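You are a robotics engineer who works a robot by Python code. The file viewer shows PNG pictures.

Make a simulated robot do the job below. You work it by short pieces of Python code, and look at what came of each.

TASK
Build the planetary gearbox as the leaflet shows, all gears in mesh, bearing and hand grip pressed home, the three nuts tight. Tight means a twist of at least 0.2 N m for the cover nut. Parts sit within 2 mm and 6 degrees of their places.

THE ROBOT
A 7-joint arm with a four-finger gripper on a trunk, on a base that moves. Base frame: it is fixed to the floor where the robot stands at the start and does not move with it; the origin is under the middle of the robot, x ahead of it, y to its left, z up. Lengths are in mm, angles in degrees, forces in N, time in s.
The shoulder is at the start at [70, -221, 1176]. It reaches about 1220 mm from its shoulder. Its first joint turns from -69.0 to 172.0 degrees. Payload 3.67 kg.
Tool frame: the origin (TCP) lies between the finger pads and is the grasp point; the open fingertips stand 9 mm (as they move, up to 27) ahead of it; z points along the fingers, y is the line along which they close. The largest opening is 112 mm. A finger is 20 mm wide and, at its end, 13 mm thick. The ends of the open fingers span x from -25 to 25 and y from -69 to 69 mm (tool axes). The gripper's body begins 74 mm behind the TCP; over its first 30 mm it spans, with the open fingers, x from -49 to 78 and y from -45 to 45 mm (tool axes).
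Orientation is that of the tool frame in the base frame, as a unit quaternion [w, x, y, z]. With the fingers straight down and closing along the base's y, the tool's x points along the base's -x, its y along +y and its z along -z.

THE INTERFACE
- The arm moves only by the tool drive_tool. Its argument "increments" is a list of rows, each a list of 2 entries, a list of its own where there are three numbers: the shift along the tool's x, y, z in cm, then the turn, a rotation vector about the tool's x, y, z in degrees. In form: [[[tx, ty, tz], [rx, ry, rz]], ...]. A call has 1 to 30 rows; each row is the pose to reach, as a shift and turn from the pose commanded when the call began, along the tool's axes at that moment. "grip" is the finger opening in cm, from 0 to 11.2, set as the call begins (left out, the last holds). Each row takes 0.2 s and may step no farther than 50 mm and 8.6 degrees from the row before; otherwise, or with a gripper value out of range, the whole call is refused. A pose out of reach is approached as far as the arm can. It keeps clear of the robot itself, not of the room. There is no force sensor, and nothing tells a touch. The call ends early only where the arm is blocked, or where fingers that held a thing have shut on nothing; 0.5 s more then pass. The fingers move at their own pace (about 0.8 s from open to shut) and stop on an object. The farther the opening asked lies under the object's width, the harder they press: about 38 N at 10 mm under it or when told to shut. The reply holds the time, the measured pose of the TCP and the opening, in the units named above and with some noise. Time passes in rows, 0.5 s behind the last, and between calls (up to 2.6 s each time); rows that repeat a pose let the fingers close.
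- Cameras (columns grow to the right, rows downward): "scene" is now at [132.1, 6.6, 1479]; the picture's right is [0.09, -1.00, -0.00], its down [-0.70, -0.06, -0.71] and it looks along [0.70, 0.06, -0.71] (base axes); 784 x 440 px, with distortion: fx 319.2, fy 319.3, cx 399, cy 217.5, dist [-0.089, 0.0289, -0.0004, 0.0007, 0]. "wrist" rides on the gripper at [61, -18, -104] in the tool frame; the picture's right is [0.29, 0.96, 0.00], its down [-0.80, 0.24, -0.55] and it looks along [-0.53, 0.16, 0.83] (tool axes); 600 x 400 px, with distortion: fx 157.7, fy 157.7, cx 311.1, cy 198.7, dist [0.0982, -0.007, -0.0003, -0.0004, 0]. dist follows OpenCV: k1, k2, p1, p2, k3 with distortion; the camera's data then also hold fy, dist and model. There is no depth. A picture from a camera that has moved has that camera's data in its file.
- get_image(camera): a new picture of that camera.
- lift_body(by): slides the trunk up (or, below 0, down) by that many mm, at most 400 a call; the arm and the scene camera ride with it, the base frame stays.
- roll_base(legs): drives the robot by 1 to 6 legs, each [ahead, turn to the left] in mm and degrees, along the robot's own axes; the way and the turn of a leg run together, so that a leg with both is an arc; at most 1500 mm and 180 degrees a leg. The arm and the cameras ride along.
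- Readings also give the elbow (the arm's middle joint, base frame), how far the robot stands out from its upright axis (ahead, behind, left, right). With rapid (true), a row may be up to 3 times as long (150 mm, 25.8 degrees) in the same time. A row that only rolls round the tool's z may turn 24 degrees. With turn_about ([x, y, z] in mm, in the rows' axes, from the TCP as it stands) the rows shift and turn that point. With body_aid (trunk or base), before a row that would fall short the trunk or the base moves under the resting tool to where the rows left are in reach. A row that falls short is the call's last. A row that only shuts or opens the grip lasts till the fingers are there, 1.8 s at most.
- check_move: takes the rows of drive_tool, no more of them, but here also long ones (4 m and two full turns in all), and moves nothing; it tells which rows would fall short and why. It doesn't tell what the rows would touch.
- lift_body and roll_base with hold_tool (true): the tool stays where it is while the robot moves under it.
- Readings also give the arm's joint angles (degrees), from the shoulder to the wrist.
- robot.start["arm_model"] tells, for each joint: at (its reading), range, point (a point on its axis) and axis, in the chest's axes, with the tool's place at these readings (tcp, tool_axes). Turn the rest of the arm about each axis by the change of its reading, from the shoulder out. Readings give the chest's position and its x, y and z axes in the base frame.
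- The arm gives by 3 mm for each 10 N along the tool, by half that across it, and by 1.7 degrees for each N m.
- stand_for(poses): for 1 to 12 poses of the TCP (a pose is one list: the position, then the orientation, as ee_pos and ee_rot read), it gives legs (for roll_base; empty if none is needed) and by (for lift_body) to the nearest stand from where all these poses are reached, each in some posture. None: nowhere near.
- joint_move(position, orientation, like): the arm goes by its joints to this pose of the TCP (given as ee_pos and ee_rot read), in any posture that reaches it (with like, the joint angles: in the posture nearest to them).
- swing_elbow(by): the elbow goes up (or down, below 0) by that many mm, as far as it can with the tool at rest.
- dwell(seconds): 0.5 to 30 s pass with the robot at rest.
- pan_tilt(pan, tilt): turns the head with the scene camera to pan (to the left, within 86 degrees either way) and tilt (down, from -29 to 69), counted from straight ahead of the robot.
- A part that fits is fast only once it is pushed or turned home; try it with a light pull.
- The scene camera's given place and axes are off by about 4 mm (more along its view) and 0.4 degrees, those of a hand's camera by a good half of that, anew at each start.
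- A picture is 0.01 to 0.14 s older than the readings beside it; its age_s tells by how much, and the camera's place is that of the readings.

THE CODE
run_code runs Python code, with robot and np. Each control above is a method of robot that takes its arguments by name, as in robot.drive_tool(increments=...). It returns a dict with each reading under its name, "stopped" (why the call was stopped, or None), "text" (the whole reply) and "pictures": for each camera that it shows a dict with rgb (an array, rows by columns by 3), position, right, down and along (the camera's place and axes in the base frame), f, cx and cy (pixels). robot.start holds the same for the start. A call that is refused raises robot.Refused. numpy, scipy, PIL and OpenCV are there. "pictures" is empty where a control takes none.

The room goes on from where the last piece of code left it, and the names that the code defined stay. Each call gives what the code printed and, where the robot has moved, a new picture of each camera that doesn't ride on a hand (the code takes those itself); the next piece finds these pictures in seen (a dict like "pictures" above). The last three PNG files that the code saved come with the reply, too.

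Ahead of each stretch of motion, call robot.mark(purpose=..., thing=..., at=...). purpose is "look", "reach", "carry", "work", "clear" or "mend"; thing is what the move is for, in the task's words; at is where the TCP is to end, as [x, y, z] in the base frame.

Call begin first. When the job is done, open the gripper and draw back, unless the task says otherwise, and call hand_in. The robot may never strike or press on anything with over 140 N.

Request:
begin()

```text
The code runs in /workdir/runs/start0.
t: 0.0
ee_pos: [673.1, -228.2, 1152.5]
ee_rot: [0.001, 0.0, 1.0, 0.0]
finger_gap: 111.9
joint angles: [160.1, -0.7, -1.3, 109.9, 1.4, -50.2, -1.8]
elbow: [282.0, -219.0, 1652.3]
trunk travel left (down, up): [-624.0, 216.0]
robot x, y, heading: [0.8, 3.3, 0.1]
stands out: [729.0, 280.0, 300.0, 307.0]
chest position: [-0.2, -1.1, 1175.0]
chest axes: [[1.0, 0.0, -0.0002], [0.0, 1.0, 0.0003], [0.0002, -0.0003, 1.0]]
head pan, tilt: [5.0, 45.0]
at 0 s; pictures: scene
```

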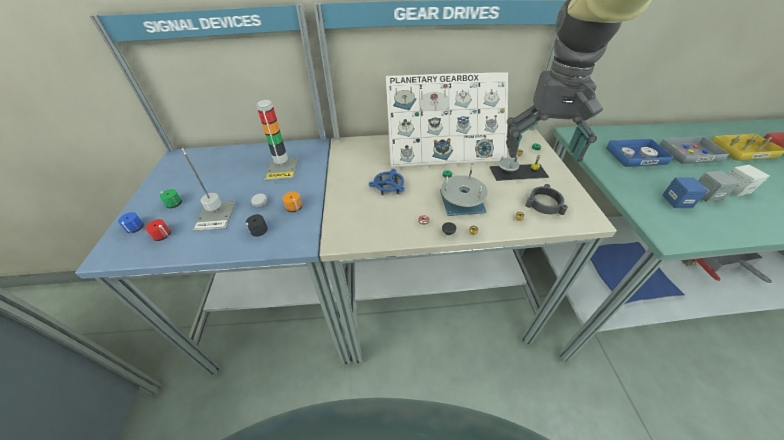

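```python
from PIL import Image
import cv2, json
print({k:(v if k!='pictures' else None) for k,v in robot.start.items()})
r=robot.get_image(camera='scene'); print(r['text']); 
p=r['pictures']['scene']; print({k:v for k,v in p.items() if k!='rgb'})
Image.fromarray(p['rgb']).crop((350,50,620,260)).resize((1350,1050),Image.LANCZOS).save('s0.png')
r=robot.get_image(camera='wrist'); print(r['text'])
w=r['pictures']['wrist']; print({k:v for k,v in w.items() if k!='rgb'})
Image.fromarray(w['rgb']).resize((1200,800),Image.LANCZOS).save('w0.png')
```

```text
{'stopped': None, 'text': 't: 0.0\nee_pos: [673.1, -228.2, 1152.5]\nee_rot: [0.001, 0.0, 1.0, 0.0]\nfinger_gap: 111.9\njoint angles: [160.1, -0.7, -1.3, 109.9, 1.4, -50.2, -1.8]\nelbow: [282.0, -219.0, 1652.3]\ntrunk travel left (down, up): [-624.0, 216.0]\nrobot x, y, heading: [0.8, 3.3, 0.1]\nstands out: [729.0, 280.0, 300.0, 307.0]\nchest position: [-0.2, -1.1, 1175.0]\nchest axes: [[1.0, 0.0, -0.0002], [0.0, 1.0, 0.0003], [0.0002, -0.0003, 1.0]]\nhead pan, tilt: [5.0, 45.0]', 't': 0.0, 'ee_pos': [673.1, -228.2, 1152.5], 'ee_rot': [0.001, 0.0, 1.0, 0.0], 'finger_gap': 111.9, 'joint angles': [160.1, -0.7, -1.3, 109.9, 1.4, -50.2, -1.8], 'elbow': [282.0, -219.0, 1652.3], 'trunk travel left (down, up)': [-624.0, 216.0], 'robot x, y, heading': [0.8, 3.3, 0.1], 'stands out': [729.0, 280.0, 300.0, 307.0], 'chest position': [-0.2, -1.1, 1175.0], 'chest axes': [[1.0, 0.0, -0.0002], [0.0, 1.0, 0.0003], [0.0002, -0.0003, 1.0]], 'head pan, tilt': [5.0, 45.0], 'pictures': None, 'arm_model': {'at': [160.1, -0.66, -1.27, 109.89, 1.37, -50.21, -1.83], 'range': [[-66.0, 170.0], [-23.0, 147.0], [-147.0, 147.0], [2.0, 144.0], [-164.0, 164.0], [-115.0, 115.0], [-172.0, 172.0]], 'point': [[69.8, -135.8, 0.1], [69.8, -221.2, 0.2], [122.9, -219.3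, 146.8], [281.1, -215.8, 476.7], [422.5, -219.5, 406.5], [673.3, -227.7, 197.8], [673.3, -227.7, 142.8]], 'axis': [[0.0, -1.0, 0.0003], [0.9403, -0.0001, -0.3402], [0.3402, 0.0119, 0.9403], [0.0169, 0.9997, -0.0187], [0.7684, -0.025, -0.6395], [-0.0322, -0.9995, 0.0004], [0.0005, -0.0004, -1.0]], 'slides': [False, False, False, False, False, False, False], 'tcp': [673.4, -227.8, -23.7], 'tool_axes': [[-1.0, 0.0002, -0.0005], [0.0002, 1.0, -0.0004], [0.0005, -0.0004, -1.0]]}}
taken
{'position': array([ 132.1,    6.6, 1479. ]), 'right': array([ 8.640e-02, -9.963e-01, -3.000e-04]), 'down': array([-0.7045, -0.0609, -0.7071]), 'along': array([ 0.7044,  0.0613, -0.7071]), 'f': 319.2, 'cx': 399.0, 'cy': 217.5, 'fy': 319.3, 'dist': array([-0.089 ,  0.0289, -0.0004,  0.0007,  0.    ]), 'model': 'radial', 'age_s': 0.036}
taken
{'position': array([ 613.7, -246.2, 1254.6]), 'right': array([-0.287 ,  0.958 , -0.0014]), 'down': array([0.7968, 0.2395, 0.5548]), 'along': array([ 0.5318,  0.158 , -0.832 ]), 'f': 157.7, 'cx': 311.1, 'cy': 198.7, 'fy': 157.7, 'dist': array([ 0.0982, -0.007 , -0.0003, -0.0004,  0.    ]), 'model': 'radial', 'age_s': 0.034}
at 0 s; pictures: s0.png, w0.png
```

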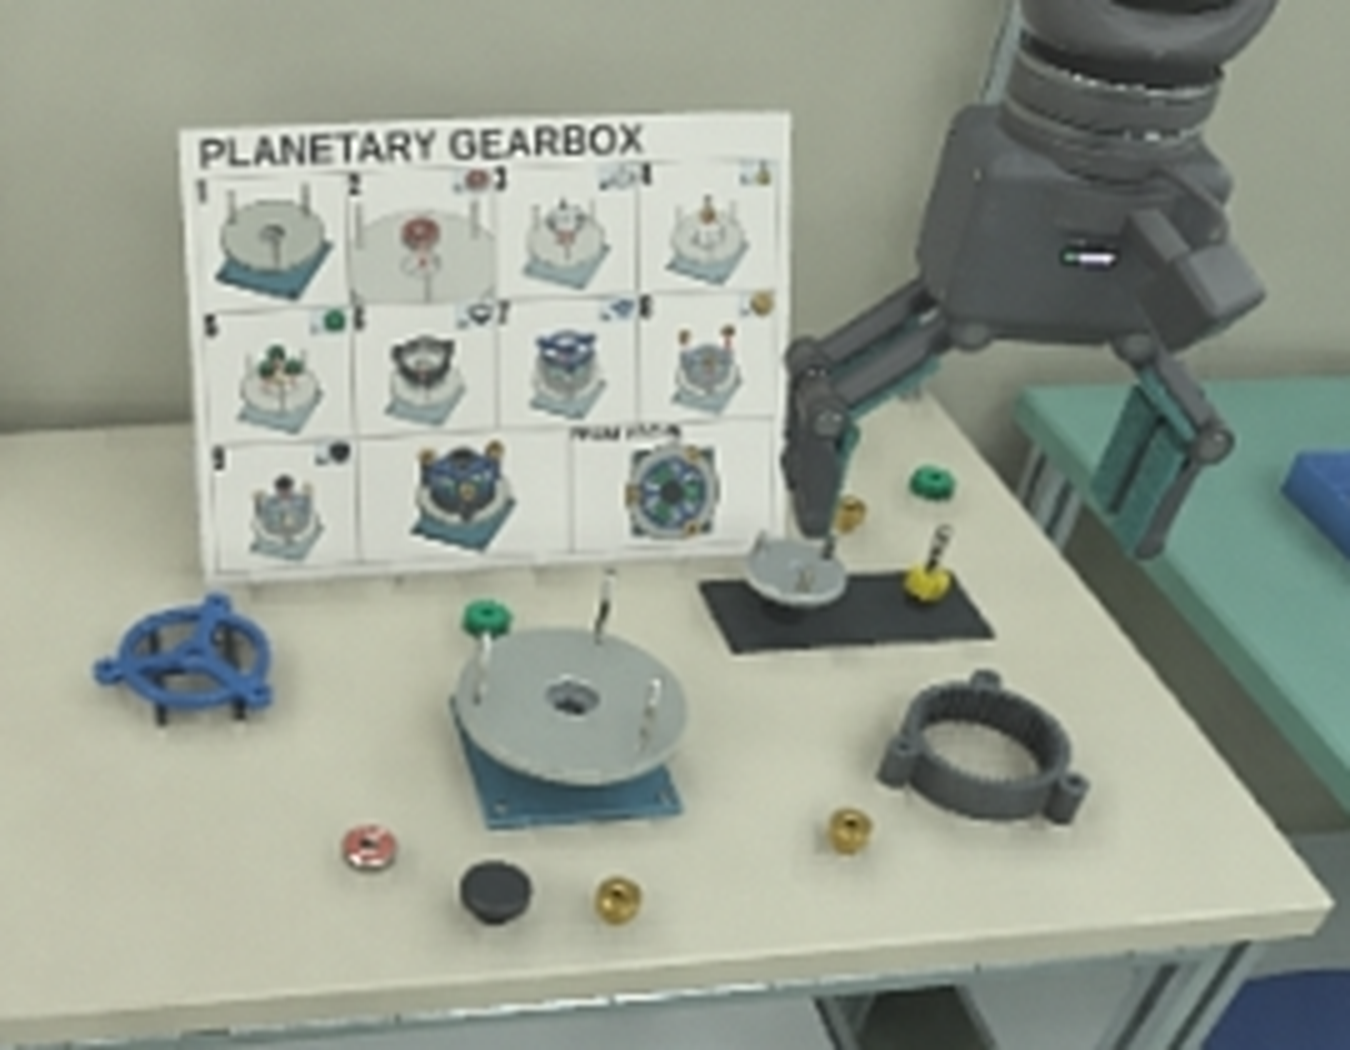

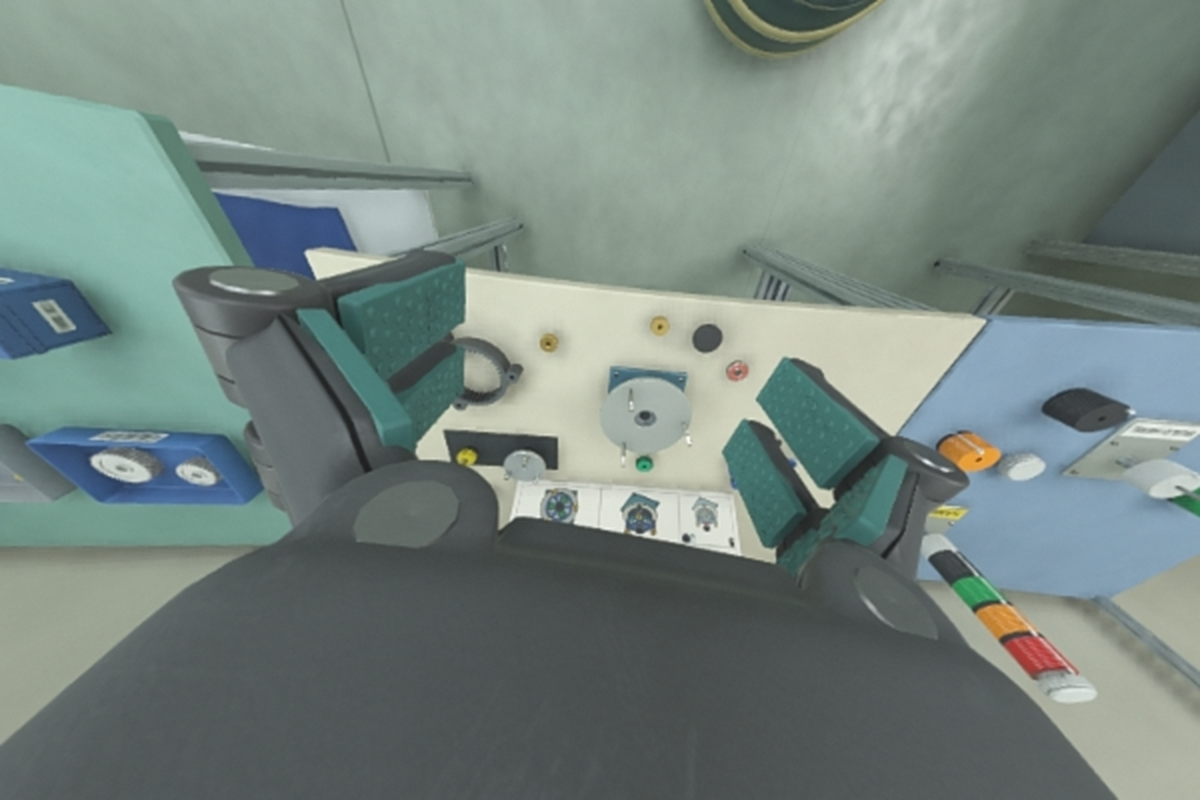

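```python
from scipy.spatial.transform import Rotation as Rot
from scipy.optimize import least_squares
def K_of(c): return np.array([[c['f'],0,c['cx']],[0,c.get('fy',c['f']),c['cy']],[0,0,1.]])
def R_of(c):
    R=np.array([c['right'],c['down'],c['along']]); u,s,vt=np.linalg.svd(R); return u@vt
def ray(c,uv):
    uv=np.array(uv,float).reshape(-1,1,2)
    n=cv2.undistortPointsIter(uv,K_of(c),np.array(c['dist'],float),None,None,(cv2.TERM_CRITERIA_COUNT|cv2.TERM_CRITERIA_EPS,100,1e-9)).reshape(-1,2)
    d=np.c_[n,np.ones(len(n))]@R_of(c); d/=np.linalg.norm(d,axis=1)[:,None]
    return d if len(d)>1 else d[0]
def proj(c,P):
    P=np.array(P,float); one=P.ndim==1
    q=(P.reshape(-1,3)-c['position'])@R_of(c).T
    x=q[:,0]/q[:,2]; y=q[:,1]/q[:,2]; k1,k2,p1,p2,k3=c['dist']; r2=x*x+y*y
    s=1+k1*r2+k2*r2*r2+k3*r2**3
    xd=x*s+2*p1*x*y+p2*(r2+2*x*x); yd=y*s+p1*(r2+2*y*y)+2*p2*x*y
    o=np.c_[c['f']*xd+c['cx'],c.get('fy',c['f'])*yd+c['cy']]
    return o[0] if one else o
def onz(c,uv,z):
    d=ray(c,uv); p=np.array(c['position'])
    if d.ndim==1: return p+d*(z-p[2])/d[2]
    return p+d*((z-p[2])/d[:,2])[:,None]
def tri(obs):
    A=np.zeros((3,3)); b=np.zeros(3)
    for c,uv in obs:
        d=ray(c,uv); M=np.eye(3)-np.outer(d,d); A+=M; b+=M@c['position']
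    P=np.linalg.solve(A,b)
    return P,[np.round(proj(c,P)-uv,2) for c,uv in obs]
def shot(cam,n=6):
    cs=[robot.get_image(camera=cam)['pictures'][cam] for i in range(n)]
    c=dict(cs[-1]); c['rgbf']=np.mean([x['rgb'].astype(np.float32) for x in cs],0); c['rgb']=np.clip(c['rgbf']+.5,0,255).astype(np.uint8)
    for k in ['position','right','down','along']: c[k]=np.mean([x[k] for x in cs],0)
    c['pstd']=np.std([x['position'] for x in cs],0)
    return c
from PIL import ImageDraw
def crop(c,box,s,name,pts=None,lines=None,grid=True):
    im=Image.fromarray(c['rgb']).crop(box); im=im.resize((im.width*s,im.height*s),Image.BICUBIC)
    d=ImageDraw.Draw(im)
    f=lambda u,v:((u-box[0]+.5)*s,(v-box[1]+.5)*s)
    if grid:
        st=10 if s>=5 else (20 if s>=3 else 50)
        for u in range(-(-box[0]//st)*st,box[2],st):
            x,_=f(u,0); d.line([(x,0),(x,8)],fill=(255,0,0)); d.text((x+2,8),str(u),fill=(255,0,0))
        for v in range(-(-box[1]//st)*st,box[3],st):
            _,y=f(0,v); d.line([(0,y),(8,y)],fill=(255,0,0)); d.text((10,y-5),str(v),fill=(255,0,0))
    if pts is not None:
        for u,v in np.array(pts).reshape(-1,2):
            x,y=f(u,v); d.ellipse([x-1.2,y-1.2,x+1.2,y+1.2],fill=(255,0,255))
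    if lines is not None:
        for L in lines: d.line([f(u,v) for u,v in L],fill=(255,0,255))
    im.save(name)
np.set_printoptions(precision=2,suppress=True,linewidth=160)
S0=shot('scene',12); W0=shot('wrist',12)
print(S0['pstd'],W0['pstd'])
sc=lambda x,y:(350+x/5-.5,50+y/5-.5); wc=lambda x,y:(x/2-.5,y/2-.5)
for n,a,b in [('bearing',(370,845),(737,370)),('grip',(495,885),(707,338)),('nut1',(618,893),(659,326)),('nut2',(850,824),(548,343)),('housing',(572,697),(646,417)),('green1',(486,613),(644,464)),('carrier',(796,570),(524,466)),('sun',(927,580),(466,456)),('corner',(1332,903),(305,248))]:
    print(n,*tri([(S0,sc(*a)),(W0,wc(*b))]))
crop(S0,(380,65,515,172),10,'s0.png',grid=False)
```

```text
[0. 0. 0.] [0. 0. 0.]
bearing [792.35  -8.28 817.25] [array([0.17, 0.26]), array([0.13, 0.26])]
grip [753.23 -79.5  830.02] [array([0.42, 0.49]), array([0.31, 0.55])]
nut1 [ 757.45 -149.66  825.14] [array([0.57, 0.53]), array([0.42, 0.65])]
nut2 [ 831.07 -295.43  820.01] [array([0.83, 0.47]), array([0.7, 0.7])]
housing [ 892.16 -125.69  855.95] [array([0.03, 0.05]), array([0.02, 0.06])]
green1 [1029.6   -80.31  814.12] [array([-0.04, -0.1 ]), array([-0.03, -0.1 ])]
carrier [1088.06 -299.92  824.41] [array([-0.13, -0.2 ]), array([-0.09, -0.21])]
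sun [1124.11 -410.85  795.99] [array([0.32, 0.26]), array([0.25, 0.3 ])]
corner [ 797.03 -578.85  816.06] [array([ 1.86, -0.39]), array([3.2 , 0.78])]
at 0 s; pictures: s0.png
```

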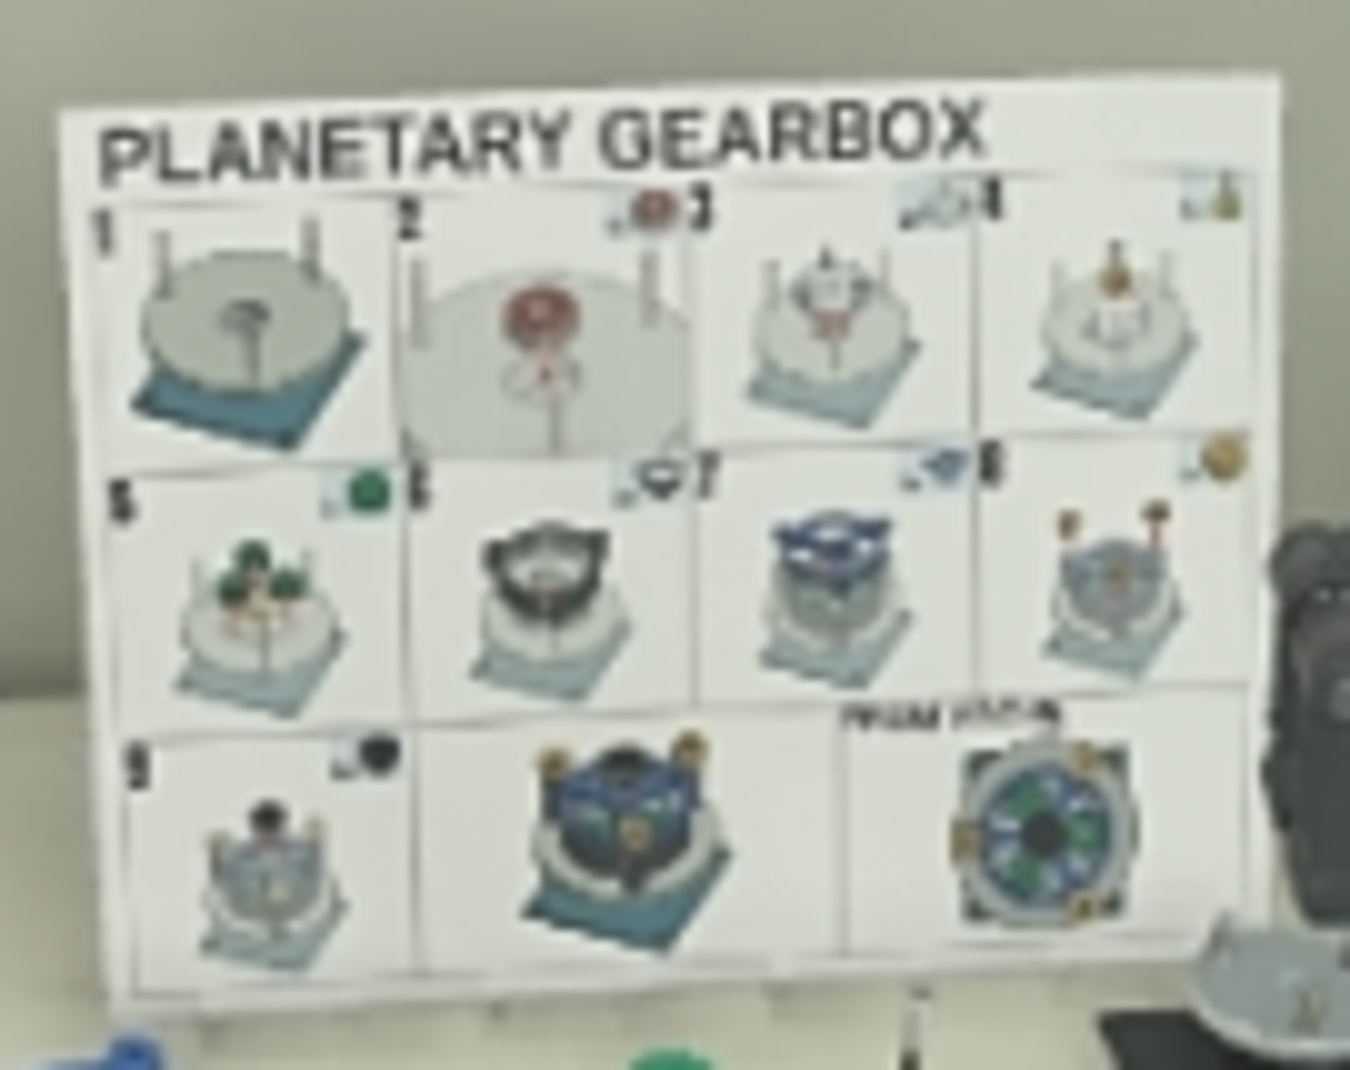

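```python
for n,uv,z in [('fl',(320,256),810),('fr',(616,230.5),810),('br',(536,129),810),('bl',(331,139),810),('cover',sc(192,655),835),('ring',sc(985,735),830),('green2',sc(932,480),818),('nut3',sc(848,508),820),('sun',sc(927,580),822),('carrier',sc(796,570),835),('green1',sc(486,613),818),('leafL',sc(205,585),810),('leafR',sc(770,560),810),('bearing',sc(370,845),817),('housing',sc(572,697),856),('blue fl',(76,273),810),('green tab',(660,256),810)]:
    print(n,onz(S0,uv,z))
crop(W0,(200,130,400,290),6,'w0.png')
```

```text
fl [636.05 261.65 810.  ]
fr [ 799.37 -577.42  810.  ]
br [1374.51 -465.89  810.  ]
bl [1215.18  372.47  810.  ]
cover [938.96 112.78 835.  ]
ring [ 911.11 -389.92  830.  ]
green2 [1229.11 -430.43  818.  ]
nut3 [1178.67 -355.2   820.  ]
sun [1087.83 -394.15  822.  ]
carrier [1071.41 -295.23  835.  ]
green1 [1023.78  -79.93  818.  ]
leafL [1049.99  116.6   810.  ]
leafR [1118.63 -289.72  810.  ]
bearing [793.62  -7.76 817.  ]
housing [ 892.36 -125.59  856.  ]
blue fl [514.08 908.9  810.  ]
green tab [ 710.31 -667.21  810.  ]
at 0 s; pictures: w0.png
```

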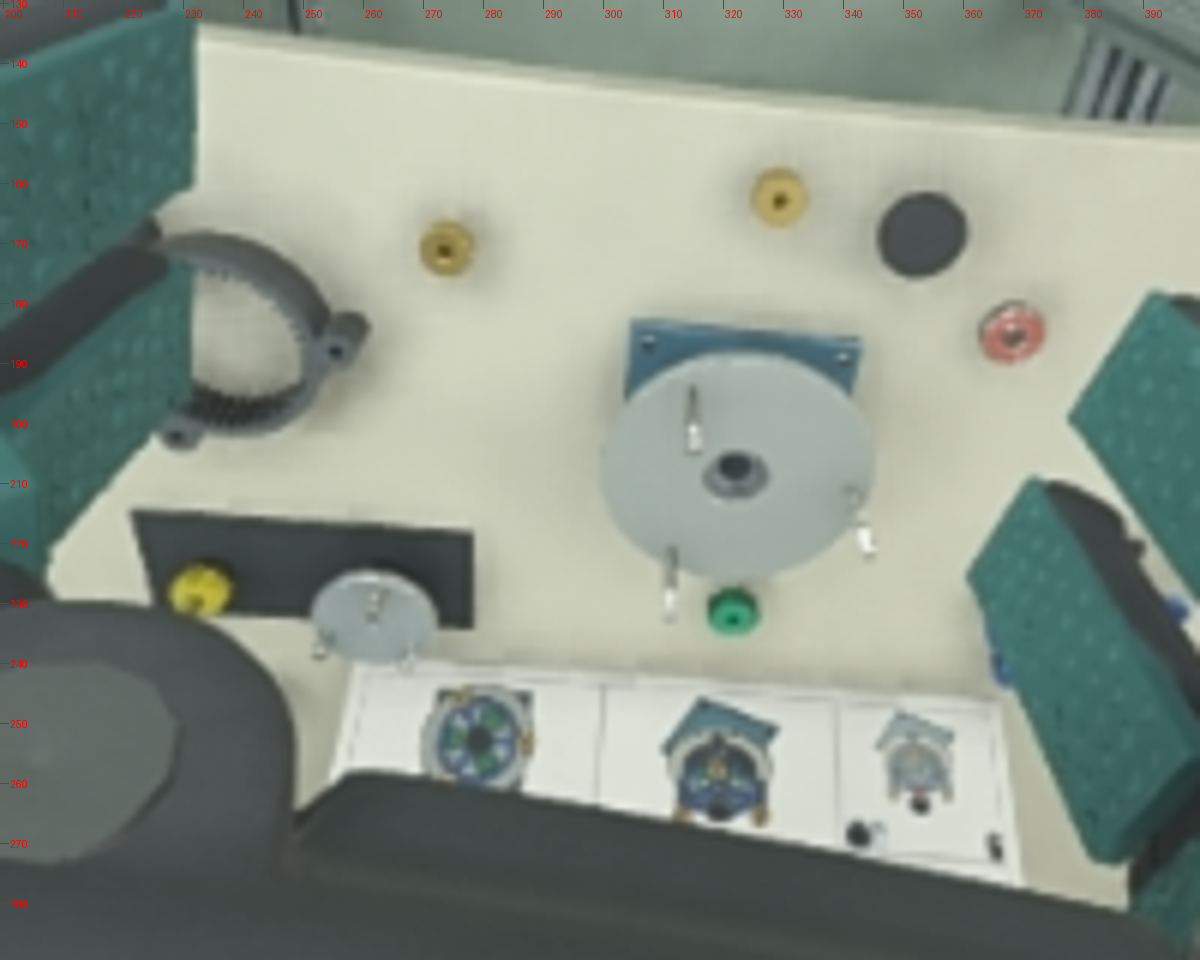

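```python
a=robot.get_image(camera='wrist')['pictures']['wrist']['rgb'].astype(int); b=robot.get_image(camera='wrist')['pictures']['wrist']['rgb'].astype(int); print('noise',(a-b).std())
robot.mark(purpose='reach',thing='bearing',at=[793,-8,840])
r=robot.roll_base(legs=[[280,0]]); print(r['text'])
S1=shot('scene',8); W1=shot('wrist',8); W1['r']=r
r=robot.lift_body(by=-140); print(r['text'])
S2=shot('scene',8); W2=shot('wrist',8); W2['r']=r
crop(S2,(310,20,700,330),4,'s0.png')
crop(W2,(0,0,600,400),2,'w0.png')
crop(W1,(0,0,600,400),2,'w1.png')
```

```text
noise 3.0150623751289474
t: 2.0
ee_pos: [960.3, -227.4, 1153.2]
ee_rot: [0.002, -0.001, 1.0, 0.0]
finger_gap: 111.9
joint angles: [160.1, -0.7, -1.3, 109.9, 1.4, -50.2, -1.8]
elbow: [568.6, -217.2, 1652.7]
trunk travel left (down, up): [-624.0, 216.0]
robot x, y, heading: [283.9, 0.1, -0.2]
stands out: [727.0, 280.0, 300.0, 307.0]
chest position: [285.1, 0.5, 1175.2]
chest axes: [[1.0, 0.0026, 0.0013], [-0.0026, 1.0, 0.0002], [-0.0013, -0.0002, 1.0]]
head pan, tilt: [5.0, 45.0]
t: 4.3
ee_pos: [958.3, -225.3, 1012.5]
ee_rot: [0.001, -0.001, 1.0, 0.0]
finger_gap: 111.9
joint angles: [160.1, -0.6, -1.3, 109.8, 1.4, -50.3, -1.9]
elbow: [568.2, -216.6, 1513.3]
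trunk travel left (down, up): [-484.0, 356.0]
robot x, y, heading: [285.9, -2.6, -0.0]
stands out: [729.0, 280.0, 300.0, 307.0]
chest position: [286.1, 0.5, 1036.2]
chest axes: [[1.0, 0.0025, -0.0002], [-0.0025, 1.0, 0.0002], [0.0002, -0.0002, 1.0]]
head pan, tilt: [5.0, 45.0]
at 4 s; pictures: scene, s0.png, w0.png, w1.png
```

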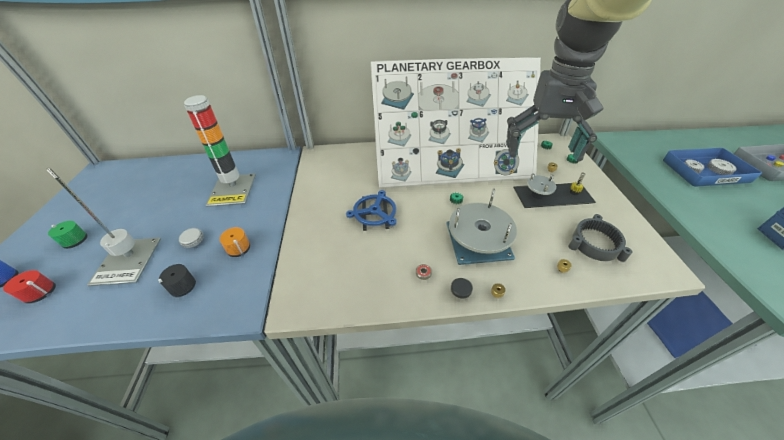

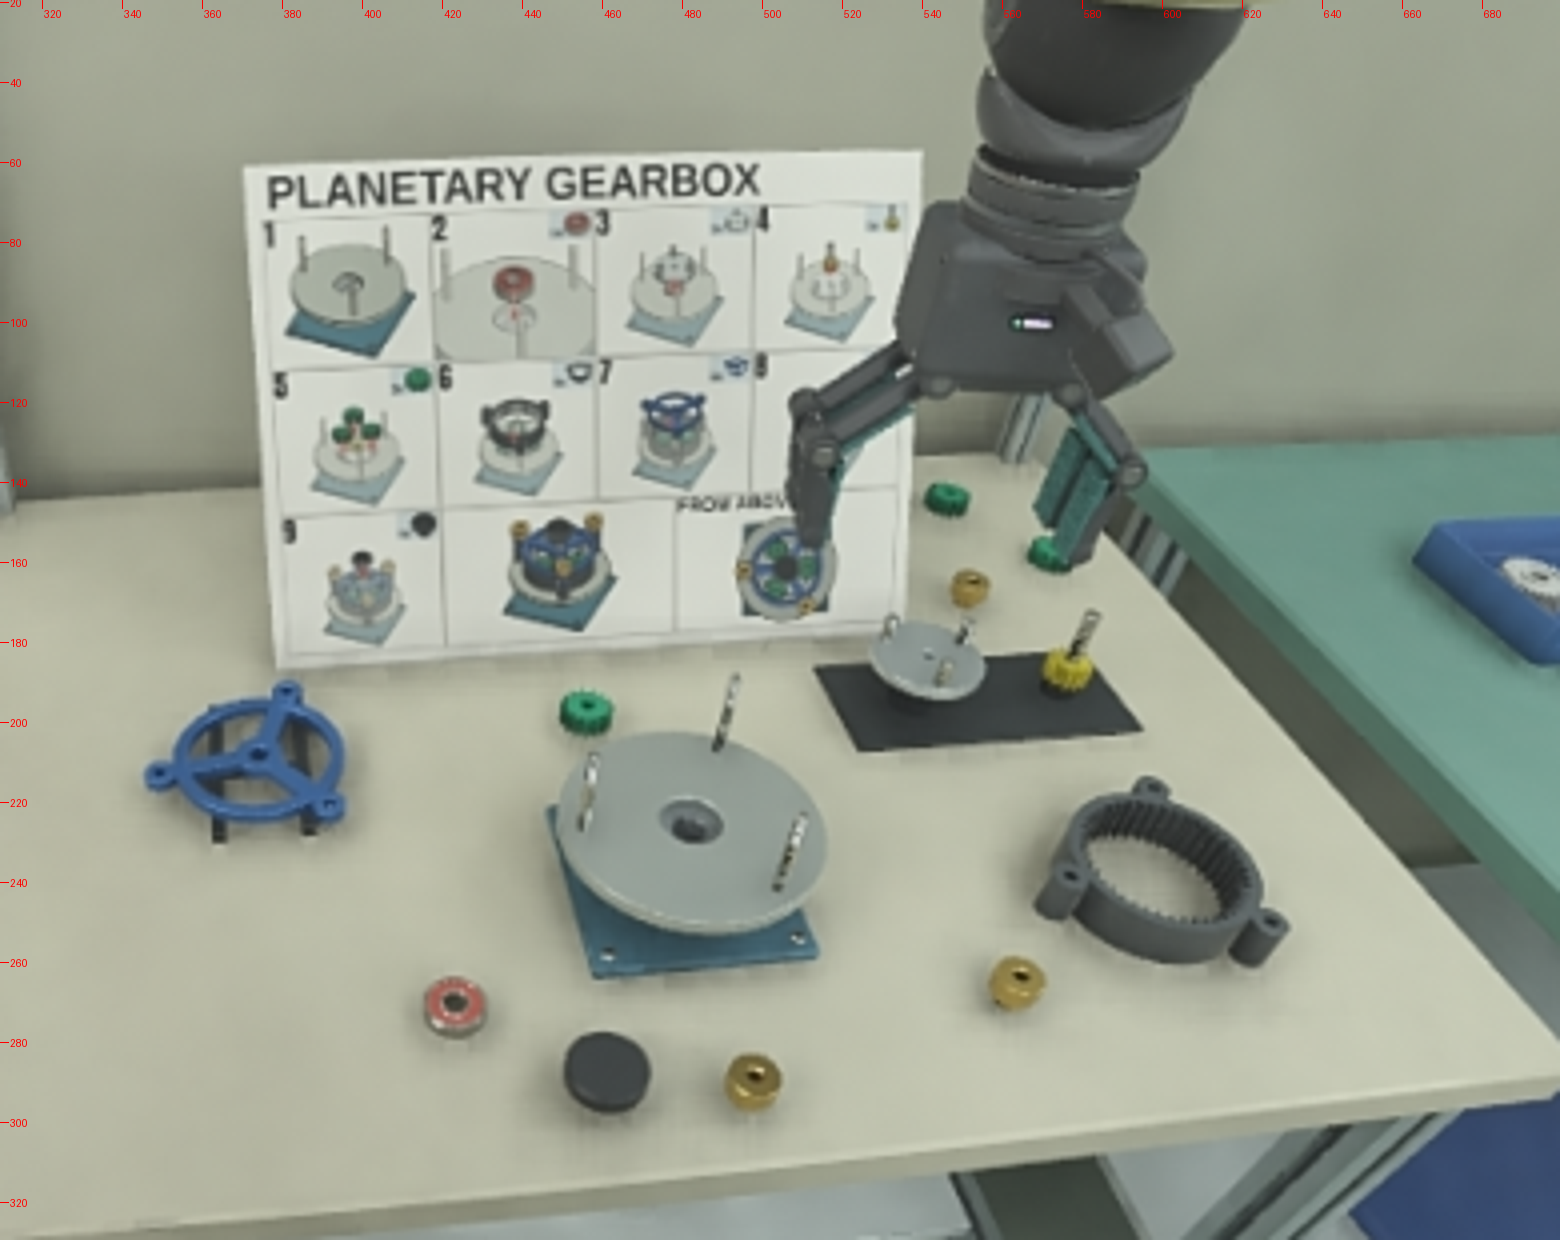

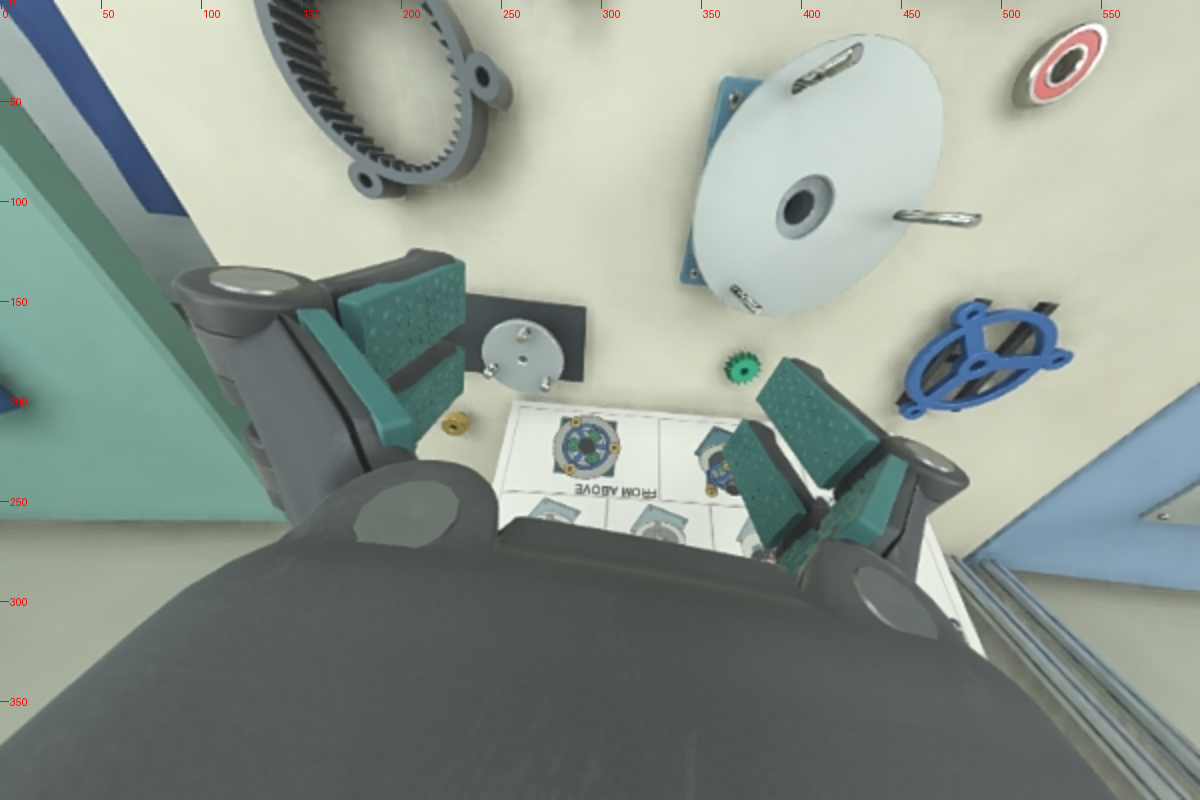

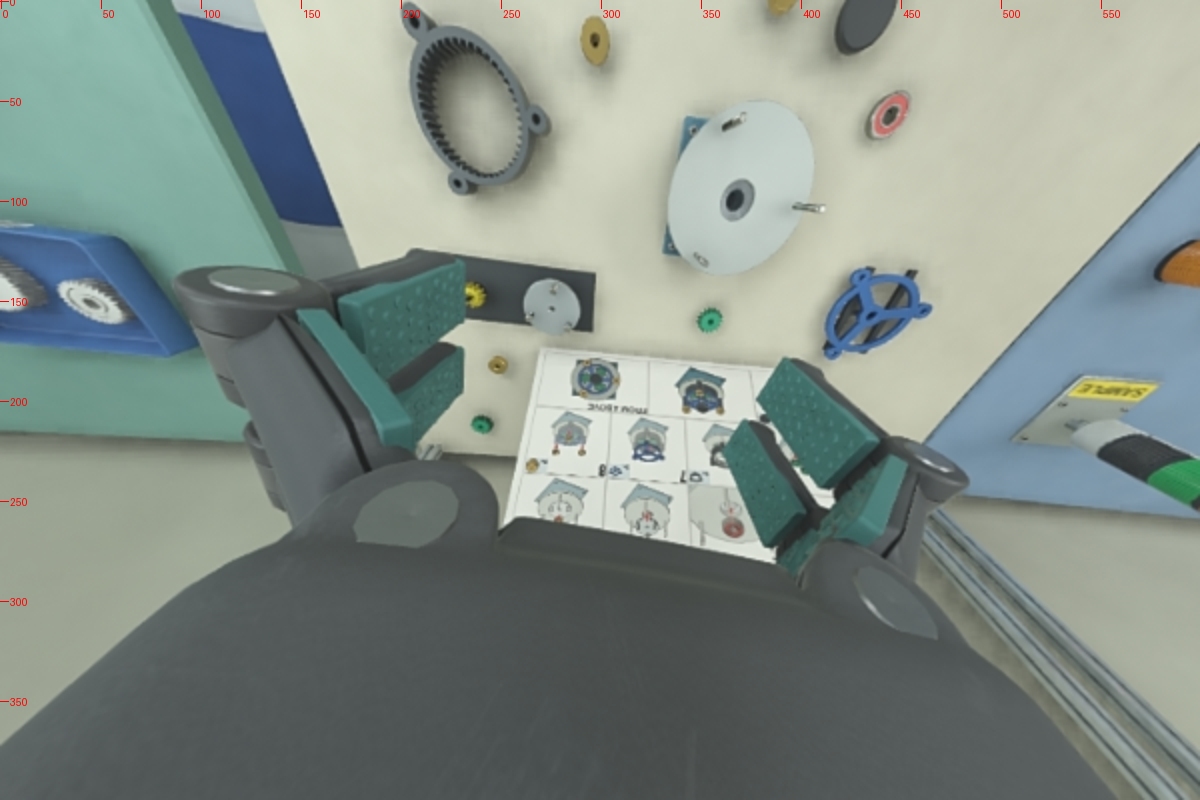

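```python
print(robot.get_image(camera='wrist').keys())
W0['r']=robot.start
def Rq(q): return Rot.from_quat([q[1],q[2],q[3],q[0]]).as_matrix()
np.set_printoptions(precision=4,suppress=True,linewidth=160)
for W in [W0,W1,W2]:
    R=Rq(W['r']['ee_rot']); print(W['position'],R.T@(W['position']-W['r']['ee_pos']), (R_of(W)@R).ravel())
for S in [S0,S1,S2]: print(S['position'],S['right'],S['along'])
np.set_printoptions(precision=2,suppress=True,linewidth=160)
def rect(c,ctr,half,s):
    # plan view on the plane z=ctr[2]; up = +x, left = +y
    n=int(2*half*s); g=half-(np.arange(n)+.5)/s
    X,Y=np.meshgrid(ctr[0]+g,ctr[1]+g,indexing='ij')
    uv=proj(c,np.c_[X.ravel(),Y.ravel(),np.full(n*n,ctr[2])]).astype(np.float32).reshape(n,n,2)
    return np.clip(cv2.remap(c['rgbf'],uv[...,0],uv[...,1],cv2.INTER_CUBIC),0,255)
def plan(items,name,half=40,s=8,cols=3,gain=1.,step=10):
    ims=[]
    for it in items:
        c,ctr=it[0],it[1]
        im=Image.fromarray(np.clip(rect(c,ctr,half,s)*gain,0,255).astype(np.uint8)); d=ImageDraw.Draw(im)
        f=lambda x,y:((half-(y-ctr[1]))*s,(half-(x-ctr[0]))*s)
        for x in range(int(np.ceil((ctr[0]-half)/step))*step,int(ctr[0]+half)+1,step):
            _,v=f(x,0); d.line([(0,v),(8,v)],fill=(255,0,0)); d.text((10,v-5),str(x),fill=(255,0,0))
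        for y in range(int(np.ceil((ctr[1]-half)/step))*step,int(ctr[1]+half)+1,step):
            u,_=f(0,y); d.line([(u,0),(u,8)],fill=(255,0,0)); d.text((u-10,9),str(y),fill=(255,0,0))
        u,v=f(ctr[0],ctr[1]); d.line([(u-5,v),(u+5,v)],fill=(255,0,255)); d.line([(u,v-5),(u,v+5)],fill=(255,0,255))
        if len(it)>2:
            for L in it[2]:
                L=np.array(L,float).reshape(-1,3); p=c['position']; Q=p+(L-p)*((ctr[2]-p[2])/(L[:,2]-p[2]))[:,None]
                for q in Q:
                    u,v=f(q[0],q[1]); d.ellipse([u-.8,v-.8,u+.8,v+.8],fill=(255,0,255))
        ims.append(im)
    n=ims[0].width; cols=min(cols,len(ims)); rows=-(-len(ims)//cols)
    o=Image.new('RGB',(cols*n,rows*n))
    for i,im in enumerate(ims): o.paste(im,((i%cols)*n,(i//cols)*n))
    o.save(name)
def circ(ctr,r,n=72,a0=0,a1=360):
    a=np.radians(np.linspace(a0,a1,n,endpoint=False)); return np.c_[ctr[0]+r*np.cos(a),ctr[1]+r*np.sin(a),np.full(n,ctr[2])]
crop(S2,(405,180,575,305),9,'s0.png')
crop(S2,(505,130,640,270),9,'s1.png')
crop(W2,(335,5,560,215),6,'w0.png')
```

```text
dict_keys(['stopped', 'text', 'taken', 'pictures'])
[ 613.7 -246.2 1254.6] [  59.1957  -18.     -102.2186] [ 0.287   0.9579  0.0009 -0.7979  0.2395 -0.5532 -0.5301  0.158   0.8331]
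[ 899.4 -245.2 1257.3] [  60.5186  -17.6786 -104.3428] [ 0.2886  0.9574  0.0002 -0.7981  0.2407 -0.5524 -0.5289  0.1593  0.8336]
[ 898.8 -245.3 1116.9] [  59.331   -19.8812 -104.5188] [ 0.2874  0.9578 -0.0003 -0.7978  0.2392 -0.5534 -0.53    0.1592  0.8329]
[ 132.1    6.6 1479. ] [ 0.0864 -0.9963 -0.0003] [ 0.7044  0.0613 -0.7071]
[ 416.1    7.4 1479.3] [ 0.089 -0.996  0.   ] [ 0.7053  0.063  -0.7062]
[ 417.4    7.4 1339.1] [ 0.0889 -0.996  -0.0002] [ 0.7042  0.063  -0.7072]
at 4 s; pictures: s0.png, s1.png, w0.png
```

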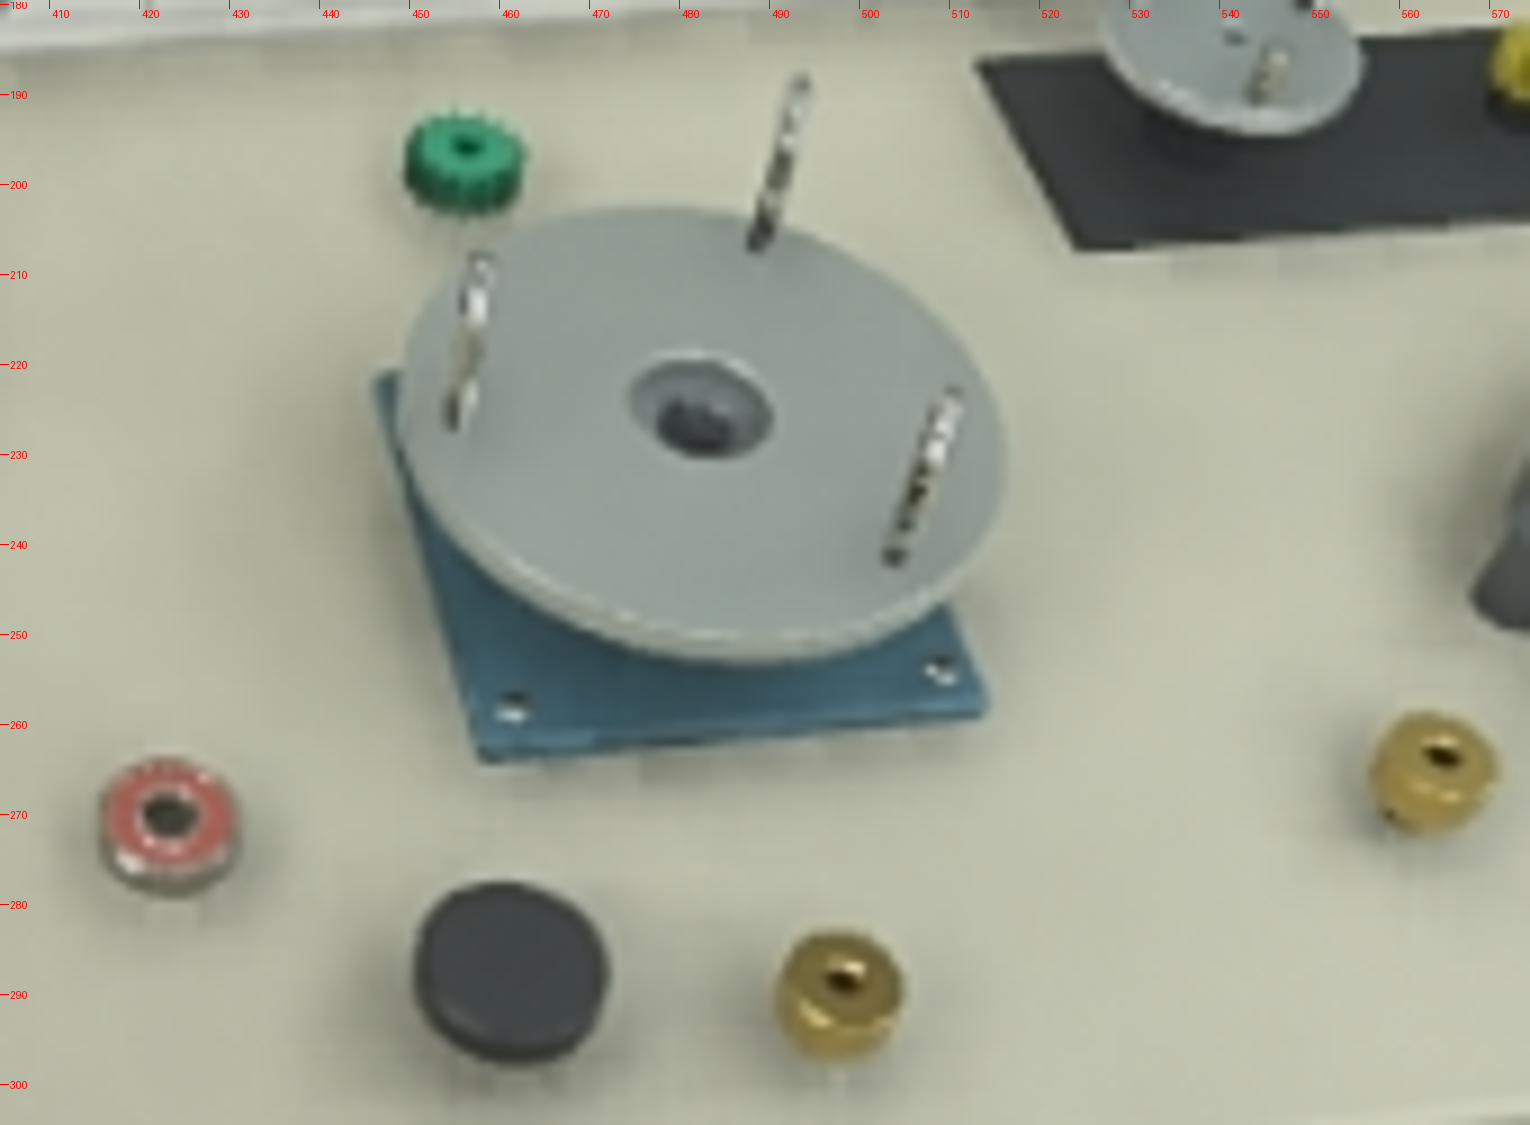

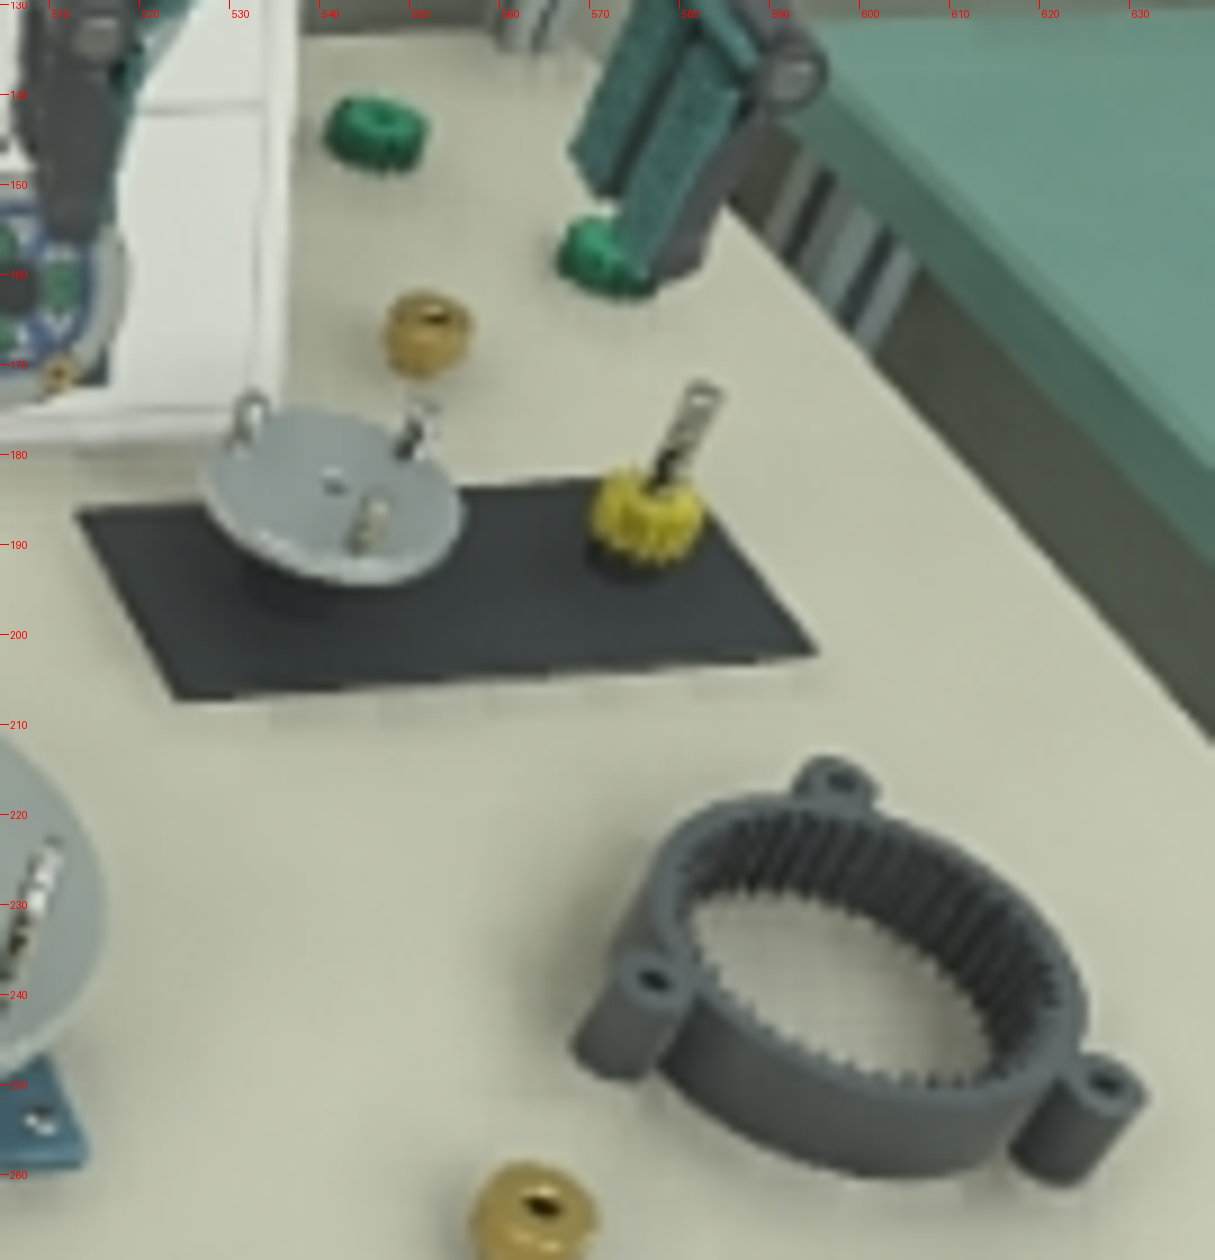

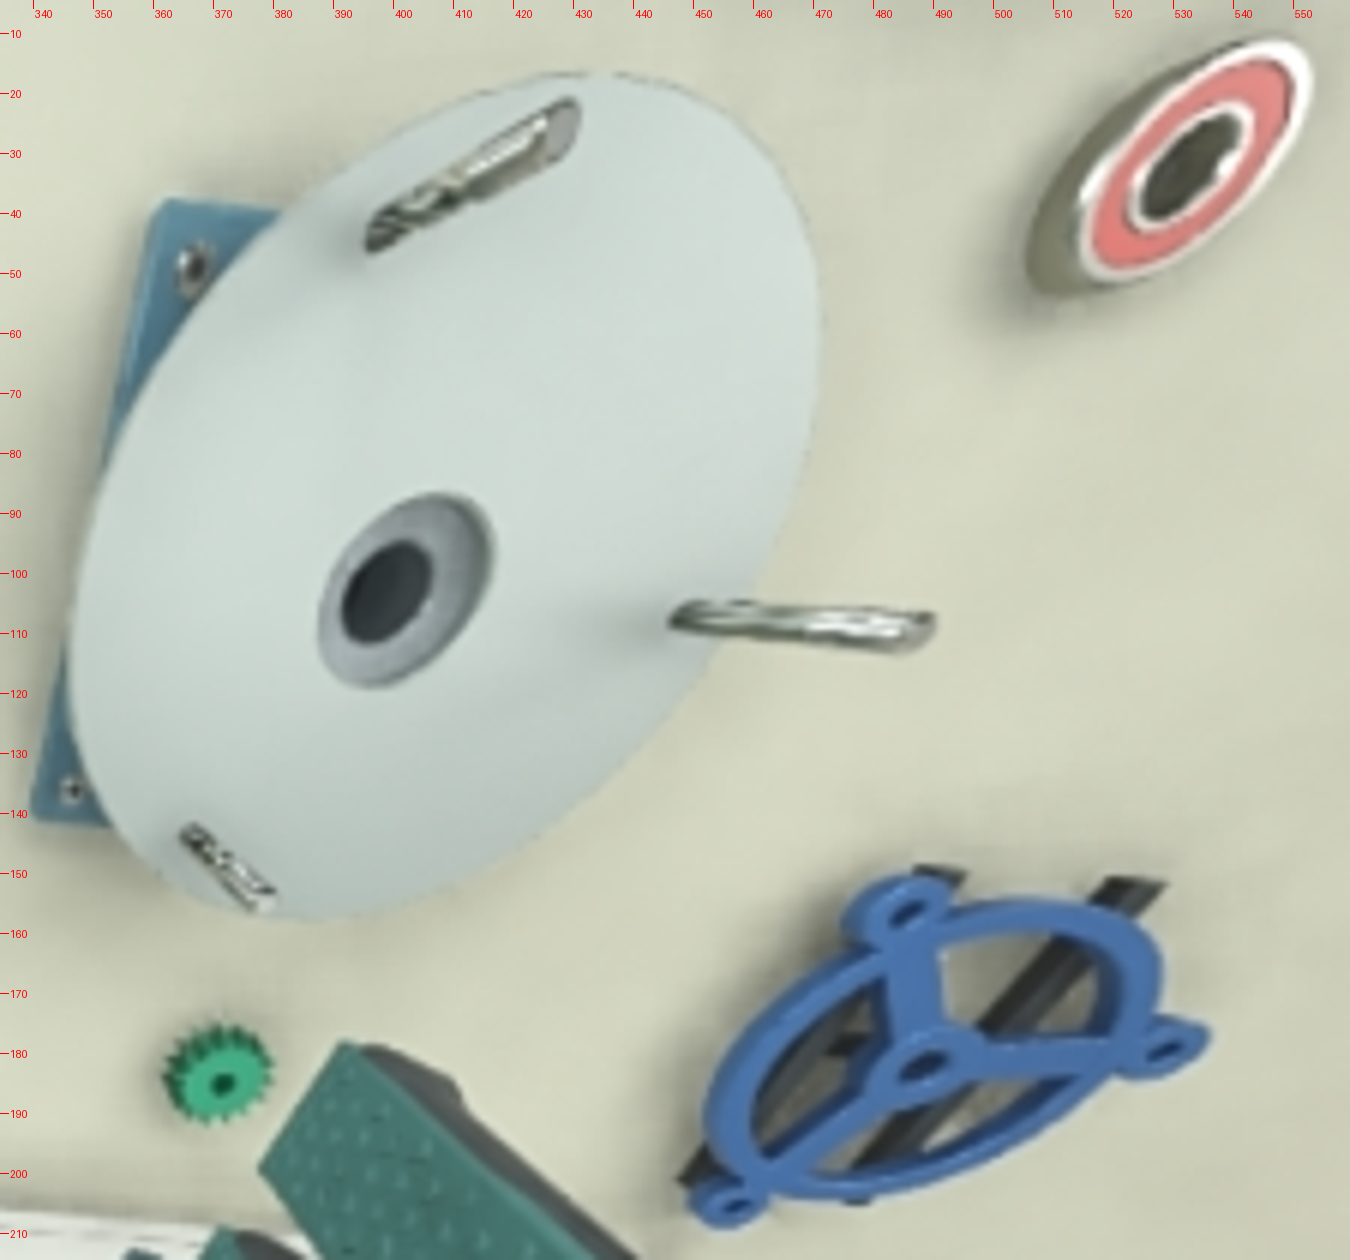

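```python
from scipy.ndimage import map_coordinates, gaussian_filter1d
def chan(c,ch):
    I=c['rgbf']
    if ch=='l': return I.mean(2)
    if ch=='red': return I[...,0]-I[...,1]
    if ch=='yel': return (I[...,0]+I[...,1])/2-I[...,2]
    if ch=='blue': return I[...,2]-I[...,0]
    if ch=='green': return I[...,1]-I[...,0]
    return I[...,'RGB'.index(ch)]
def samp(c,I,P):
    sh=P.shape[:-1]; uv=proj(c,P.reshape(-1,3)); return map_coordinates(I,[uv[:,1],uv[:,0]],order=3,mode='nearest').reshape(sh)
def fitc(c,P,r,pol,ch='l',w=3.,arcs=None,n=90,fixr=False,it=3):
    # fit a level circle; pol=+1: brighter outside
    P=np.array(P,float); I=chan(c,ch); a=np.linspace(0,360,n,endpoint=False)
    if arcs: a=a[np.any([((a-lo)%360)<=(hi-lo) for lo,hi in arcs],0)]
    D=np.c_[np.cos(np.radians(a)),np.sin(np.radians(a)),0*a]
    for k in range(it):
        rr=r+np.linspace(-min(w,r*.9),w,61); Q=P+D[:,None,:]*rr[None,:,None]
        g=np.gradient(gaussian_filter1d(samp(c,I,Q),2,axis=1),axis=1); g=g*pol if pol else abs(g)
        j=g.argmax(1); ok=(j>0)&(j<60); gm=g.max(1); ok&=gm>.25*np.median(gm)
        E=Q[np.arange(len(a)),j][ok]
        f=lambda x:np.hypot(E[:,0]-x[0],E[:,1]-x[1])-(r if fixr else x[2])
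        s=least_squares(f,[P[0],P[1],r],loss='cauchy',f_scale=.25); P[:2]=s.x[:2]; r=r if fixr else s.x[2]; w=max(w*.7,1.)
    return dict(P=P,r=r,uv=proj(c,P),E=E,rms=np.median(abs(s.fun)),Euv=proj(c,E))
man={'hous':dict(S0=sc(572,697),W0=wc(646,417.5),S2=(482,224.5),W2=(402,102.5),W1=wc(737,200)),
'bear':dict(S0=sc(370,845),W0=wc(737,371),S2=(423.2,270),W2=(532.5,32.5),W1=wc(890,114)),
'g1':dict(S0=sc(486,613),W0=wc(644,465),S2=(456.3,195.8),W2=(371.6,185),W1=wc(710,320)),
'car':dict(S2=(541.7,183.4),W2=wc(522,359),W1=wc(552,308)),
'n2':dict(S0=sc(850,824),W0=wc(548,343),S2=(564.7,263.5),W1=wc(595,40)),
'ear1':dict(S2=(577,238.3),W2=wc(482,76),W1=wc(536,119),W0=(255.3,188)),
'ear2':dict(S2=(597.6,216),W2=wc(364,180),W1=wc(457,183)),
'ear3':dict(S2=(627.4,250),W1=wc(414,21)),
'cov':dict(S2=(373.8,208),W2=(488.3,182),W1=wc(873,314))}
IM=dict(S0=S0,S1=S1,S2=S2,W0=W0,W1=W1,W2=W2)
for k,v in man.items():
    print(k,*tri([(IM[n],uv) for n,uv in v.items()]))
plan([(IM[n],[892,-126,857]) for n in ['W0','W1','W2','S0','S1','S2']],'a.png',half=80,s=3,step=20)
plan([(IM[n],[792,-8,818]) for n in ['W0','W1','W2','S0','S1','S2']],'b.png',half=25,s=8)
```

```text
hous [ 883.64 -126.1   864.26] [array([ 0.73, -0.25]), array([ 0.96, -0.71]), array([1.47, 0.58]), array([-1.66,  3.12]), array([1.26, 0.44])]
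bear [787.1   -9.37 825.25] [array([ 0.64, -0.38]), array([ 1.43, -0.52]), array([1.2 , 0.63]), array([-4.68,  3.19]), array([0.97, 0.75])]
g1 [1016.64  -81.25  825.21] [array([ 0.65, -0.42]), array([ 0.99, -0.87]), array([ 0.53, -0.03]), array([-1.18, -0.07]), array([0.6, 1. ])]
car [1055.13 -294.44  848.14] [array([1.54, 0.51]), array([1.39, 0.21]), array([0.28, 0.81])]
n2 [ 821.6  -292.75  831.7 ] [array([ 1.56, -0.17]), array([ 1.38, -0.3 ]), array([1.44, 0.28]), array([1.39, 3.62])]
ear1 [ 883.02 -334.82  845.1 ] [array([ 3.29, -0.58]), array([1.98, 4.68]), array([1.09, 0.44]), array([ 0.9 , -0.79])]
ear2 [ 956.76 -406.12  843.16] [array([ 3.27, -0.03]), array([4.02, 2.86]), array([1.5 , 0.52])]
ear3 [ 860.03 -433.78  841.26] [array([2.27, 0.1 ]), array([2.99, 2.92])]
cov [949.21 113.46 831.41] [array([ 0.1 , -0.12]), array([-0.75, -0.48]), array([0.52, 0.22])]
at 4 s; pictures: a.png, b.png
```

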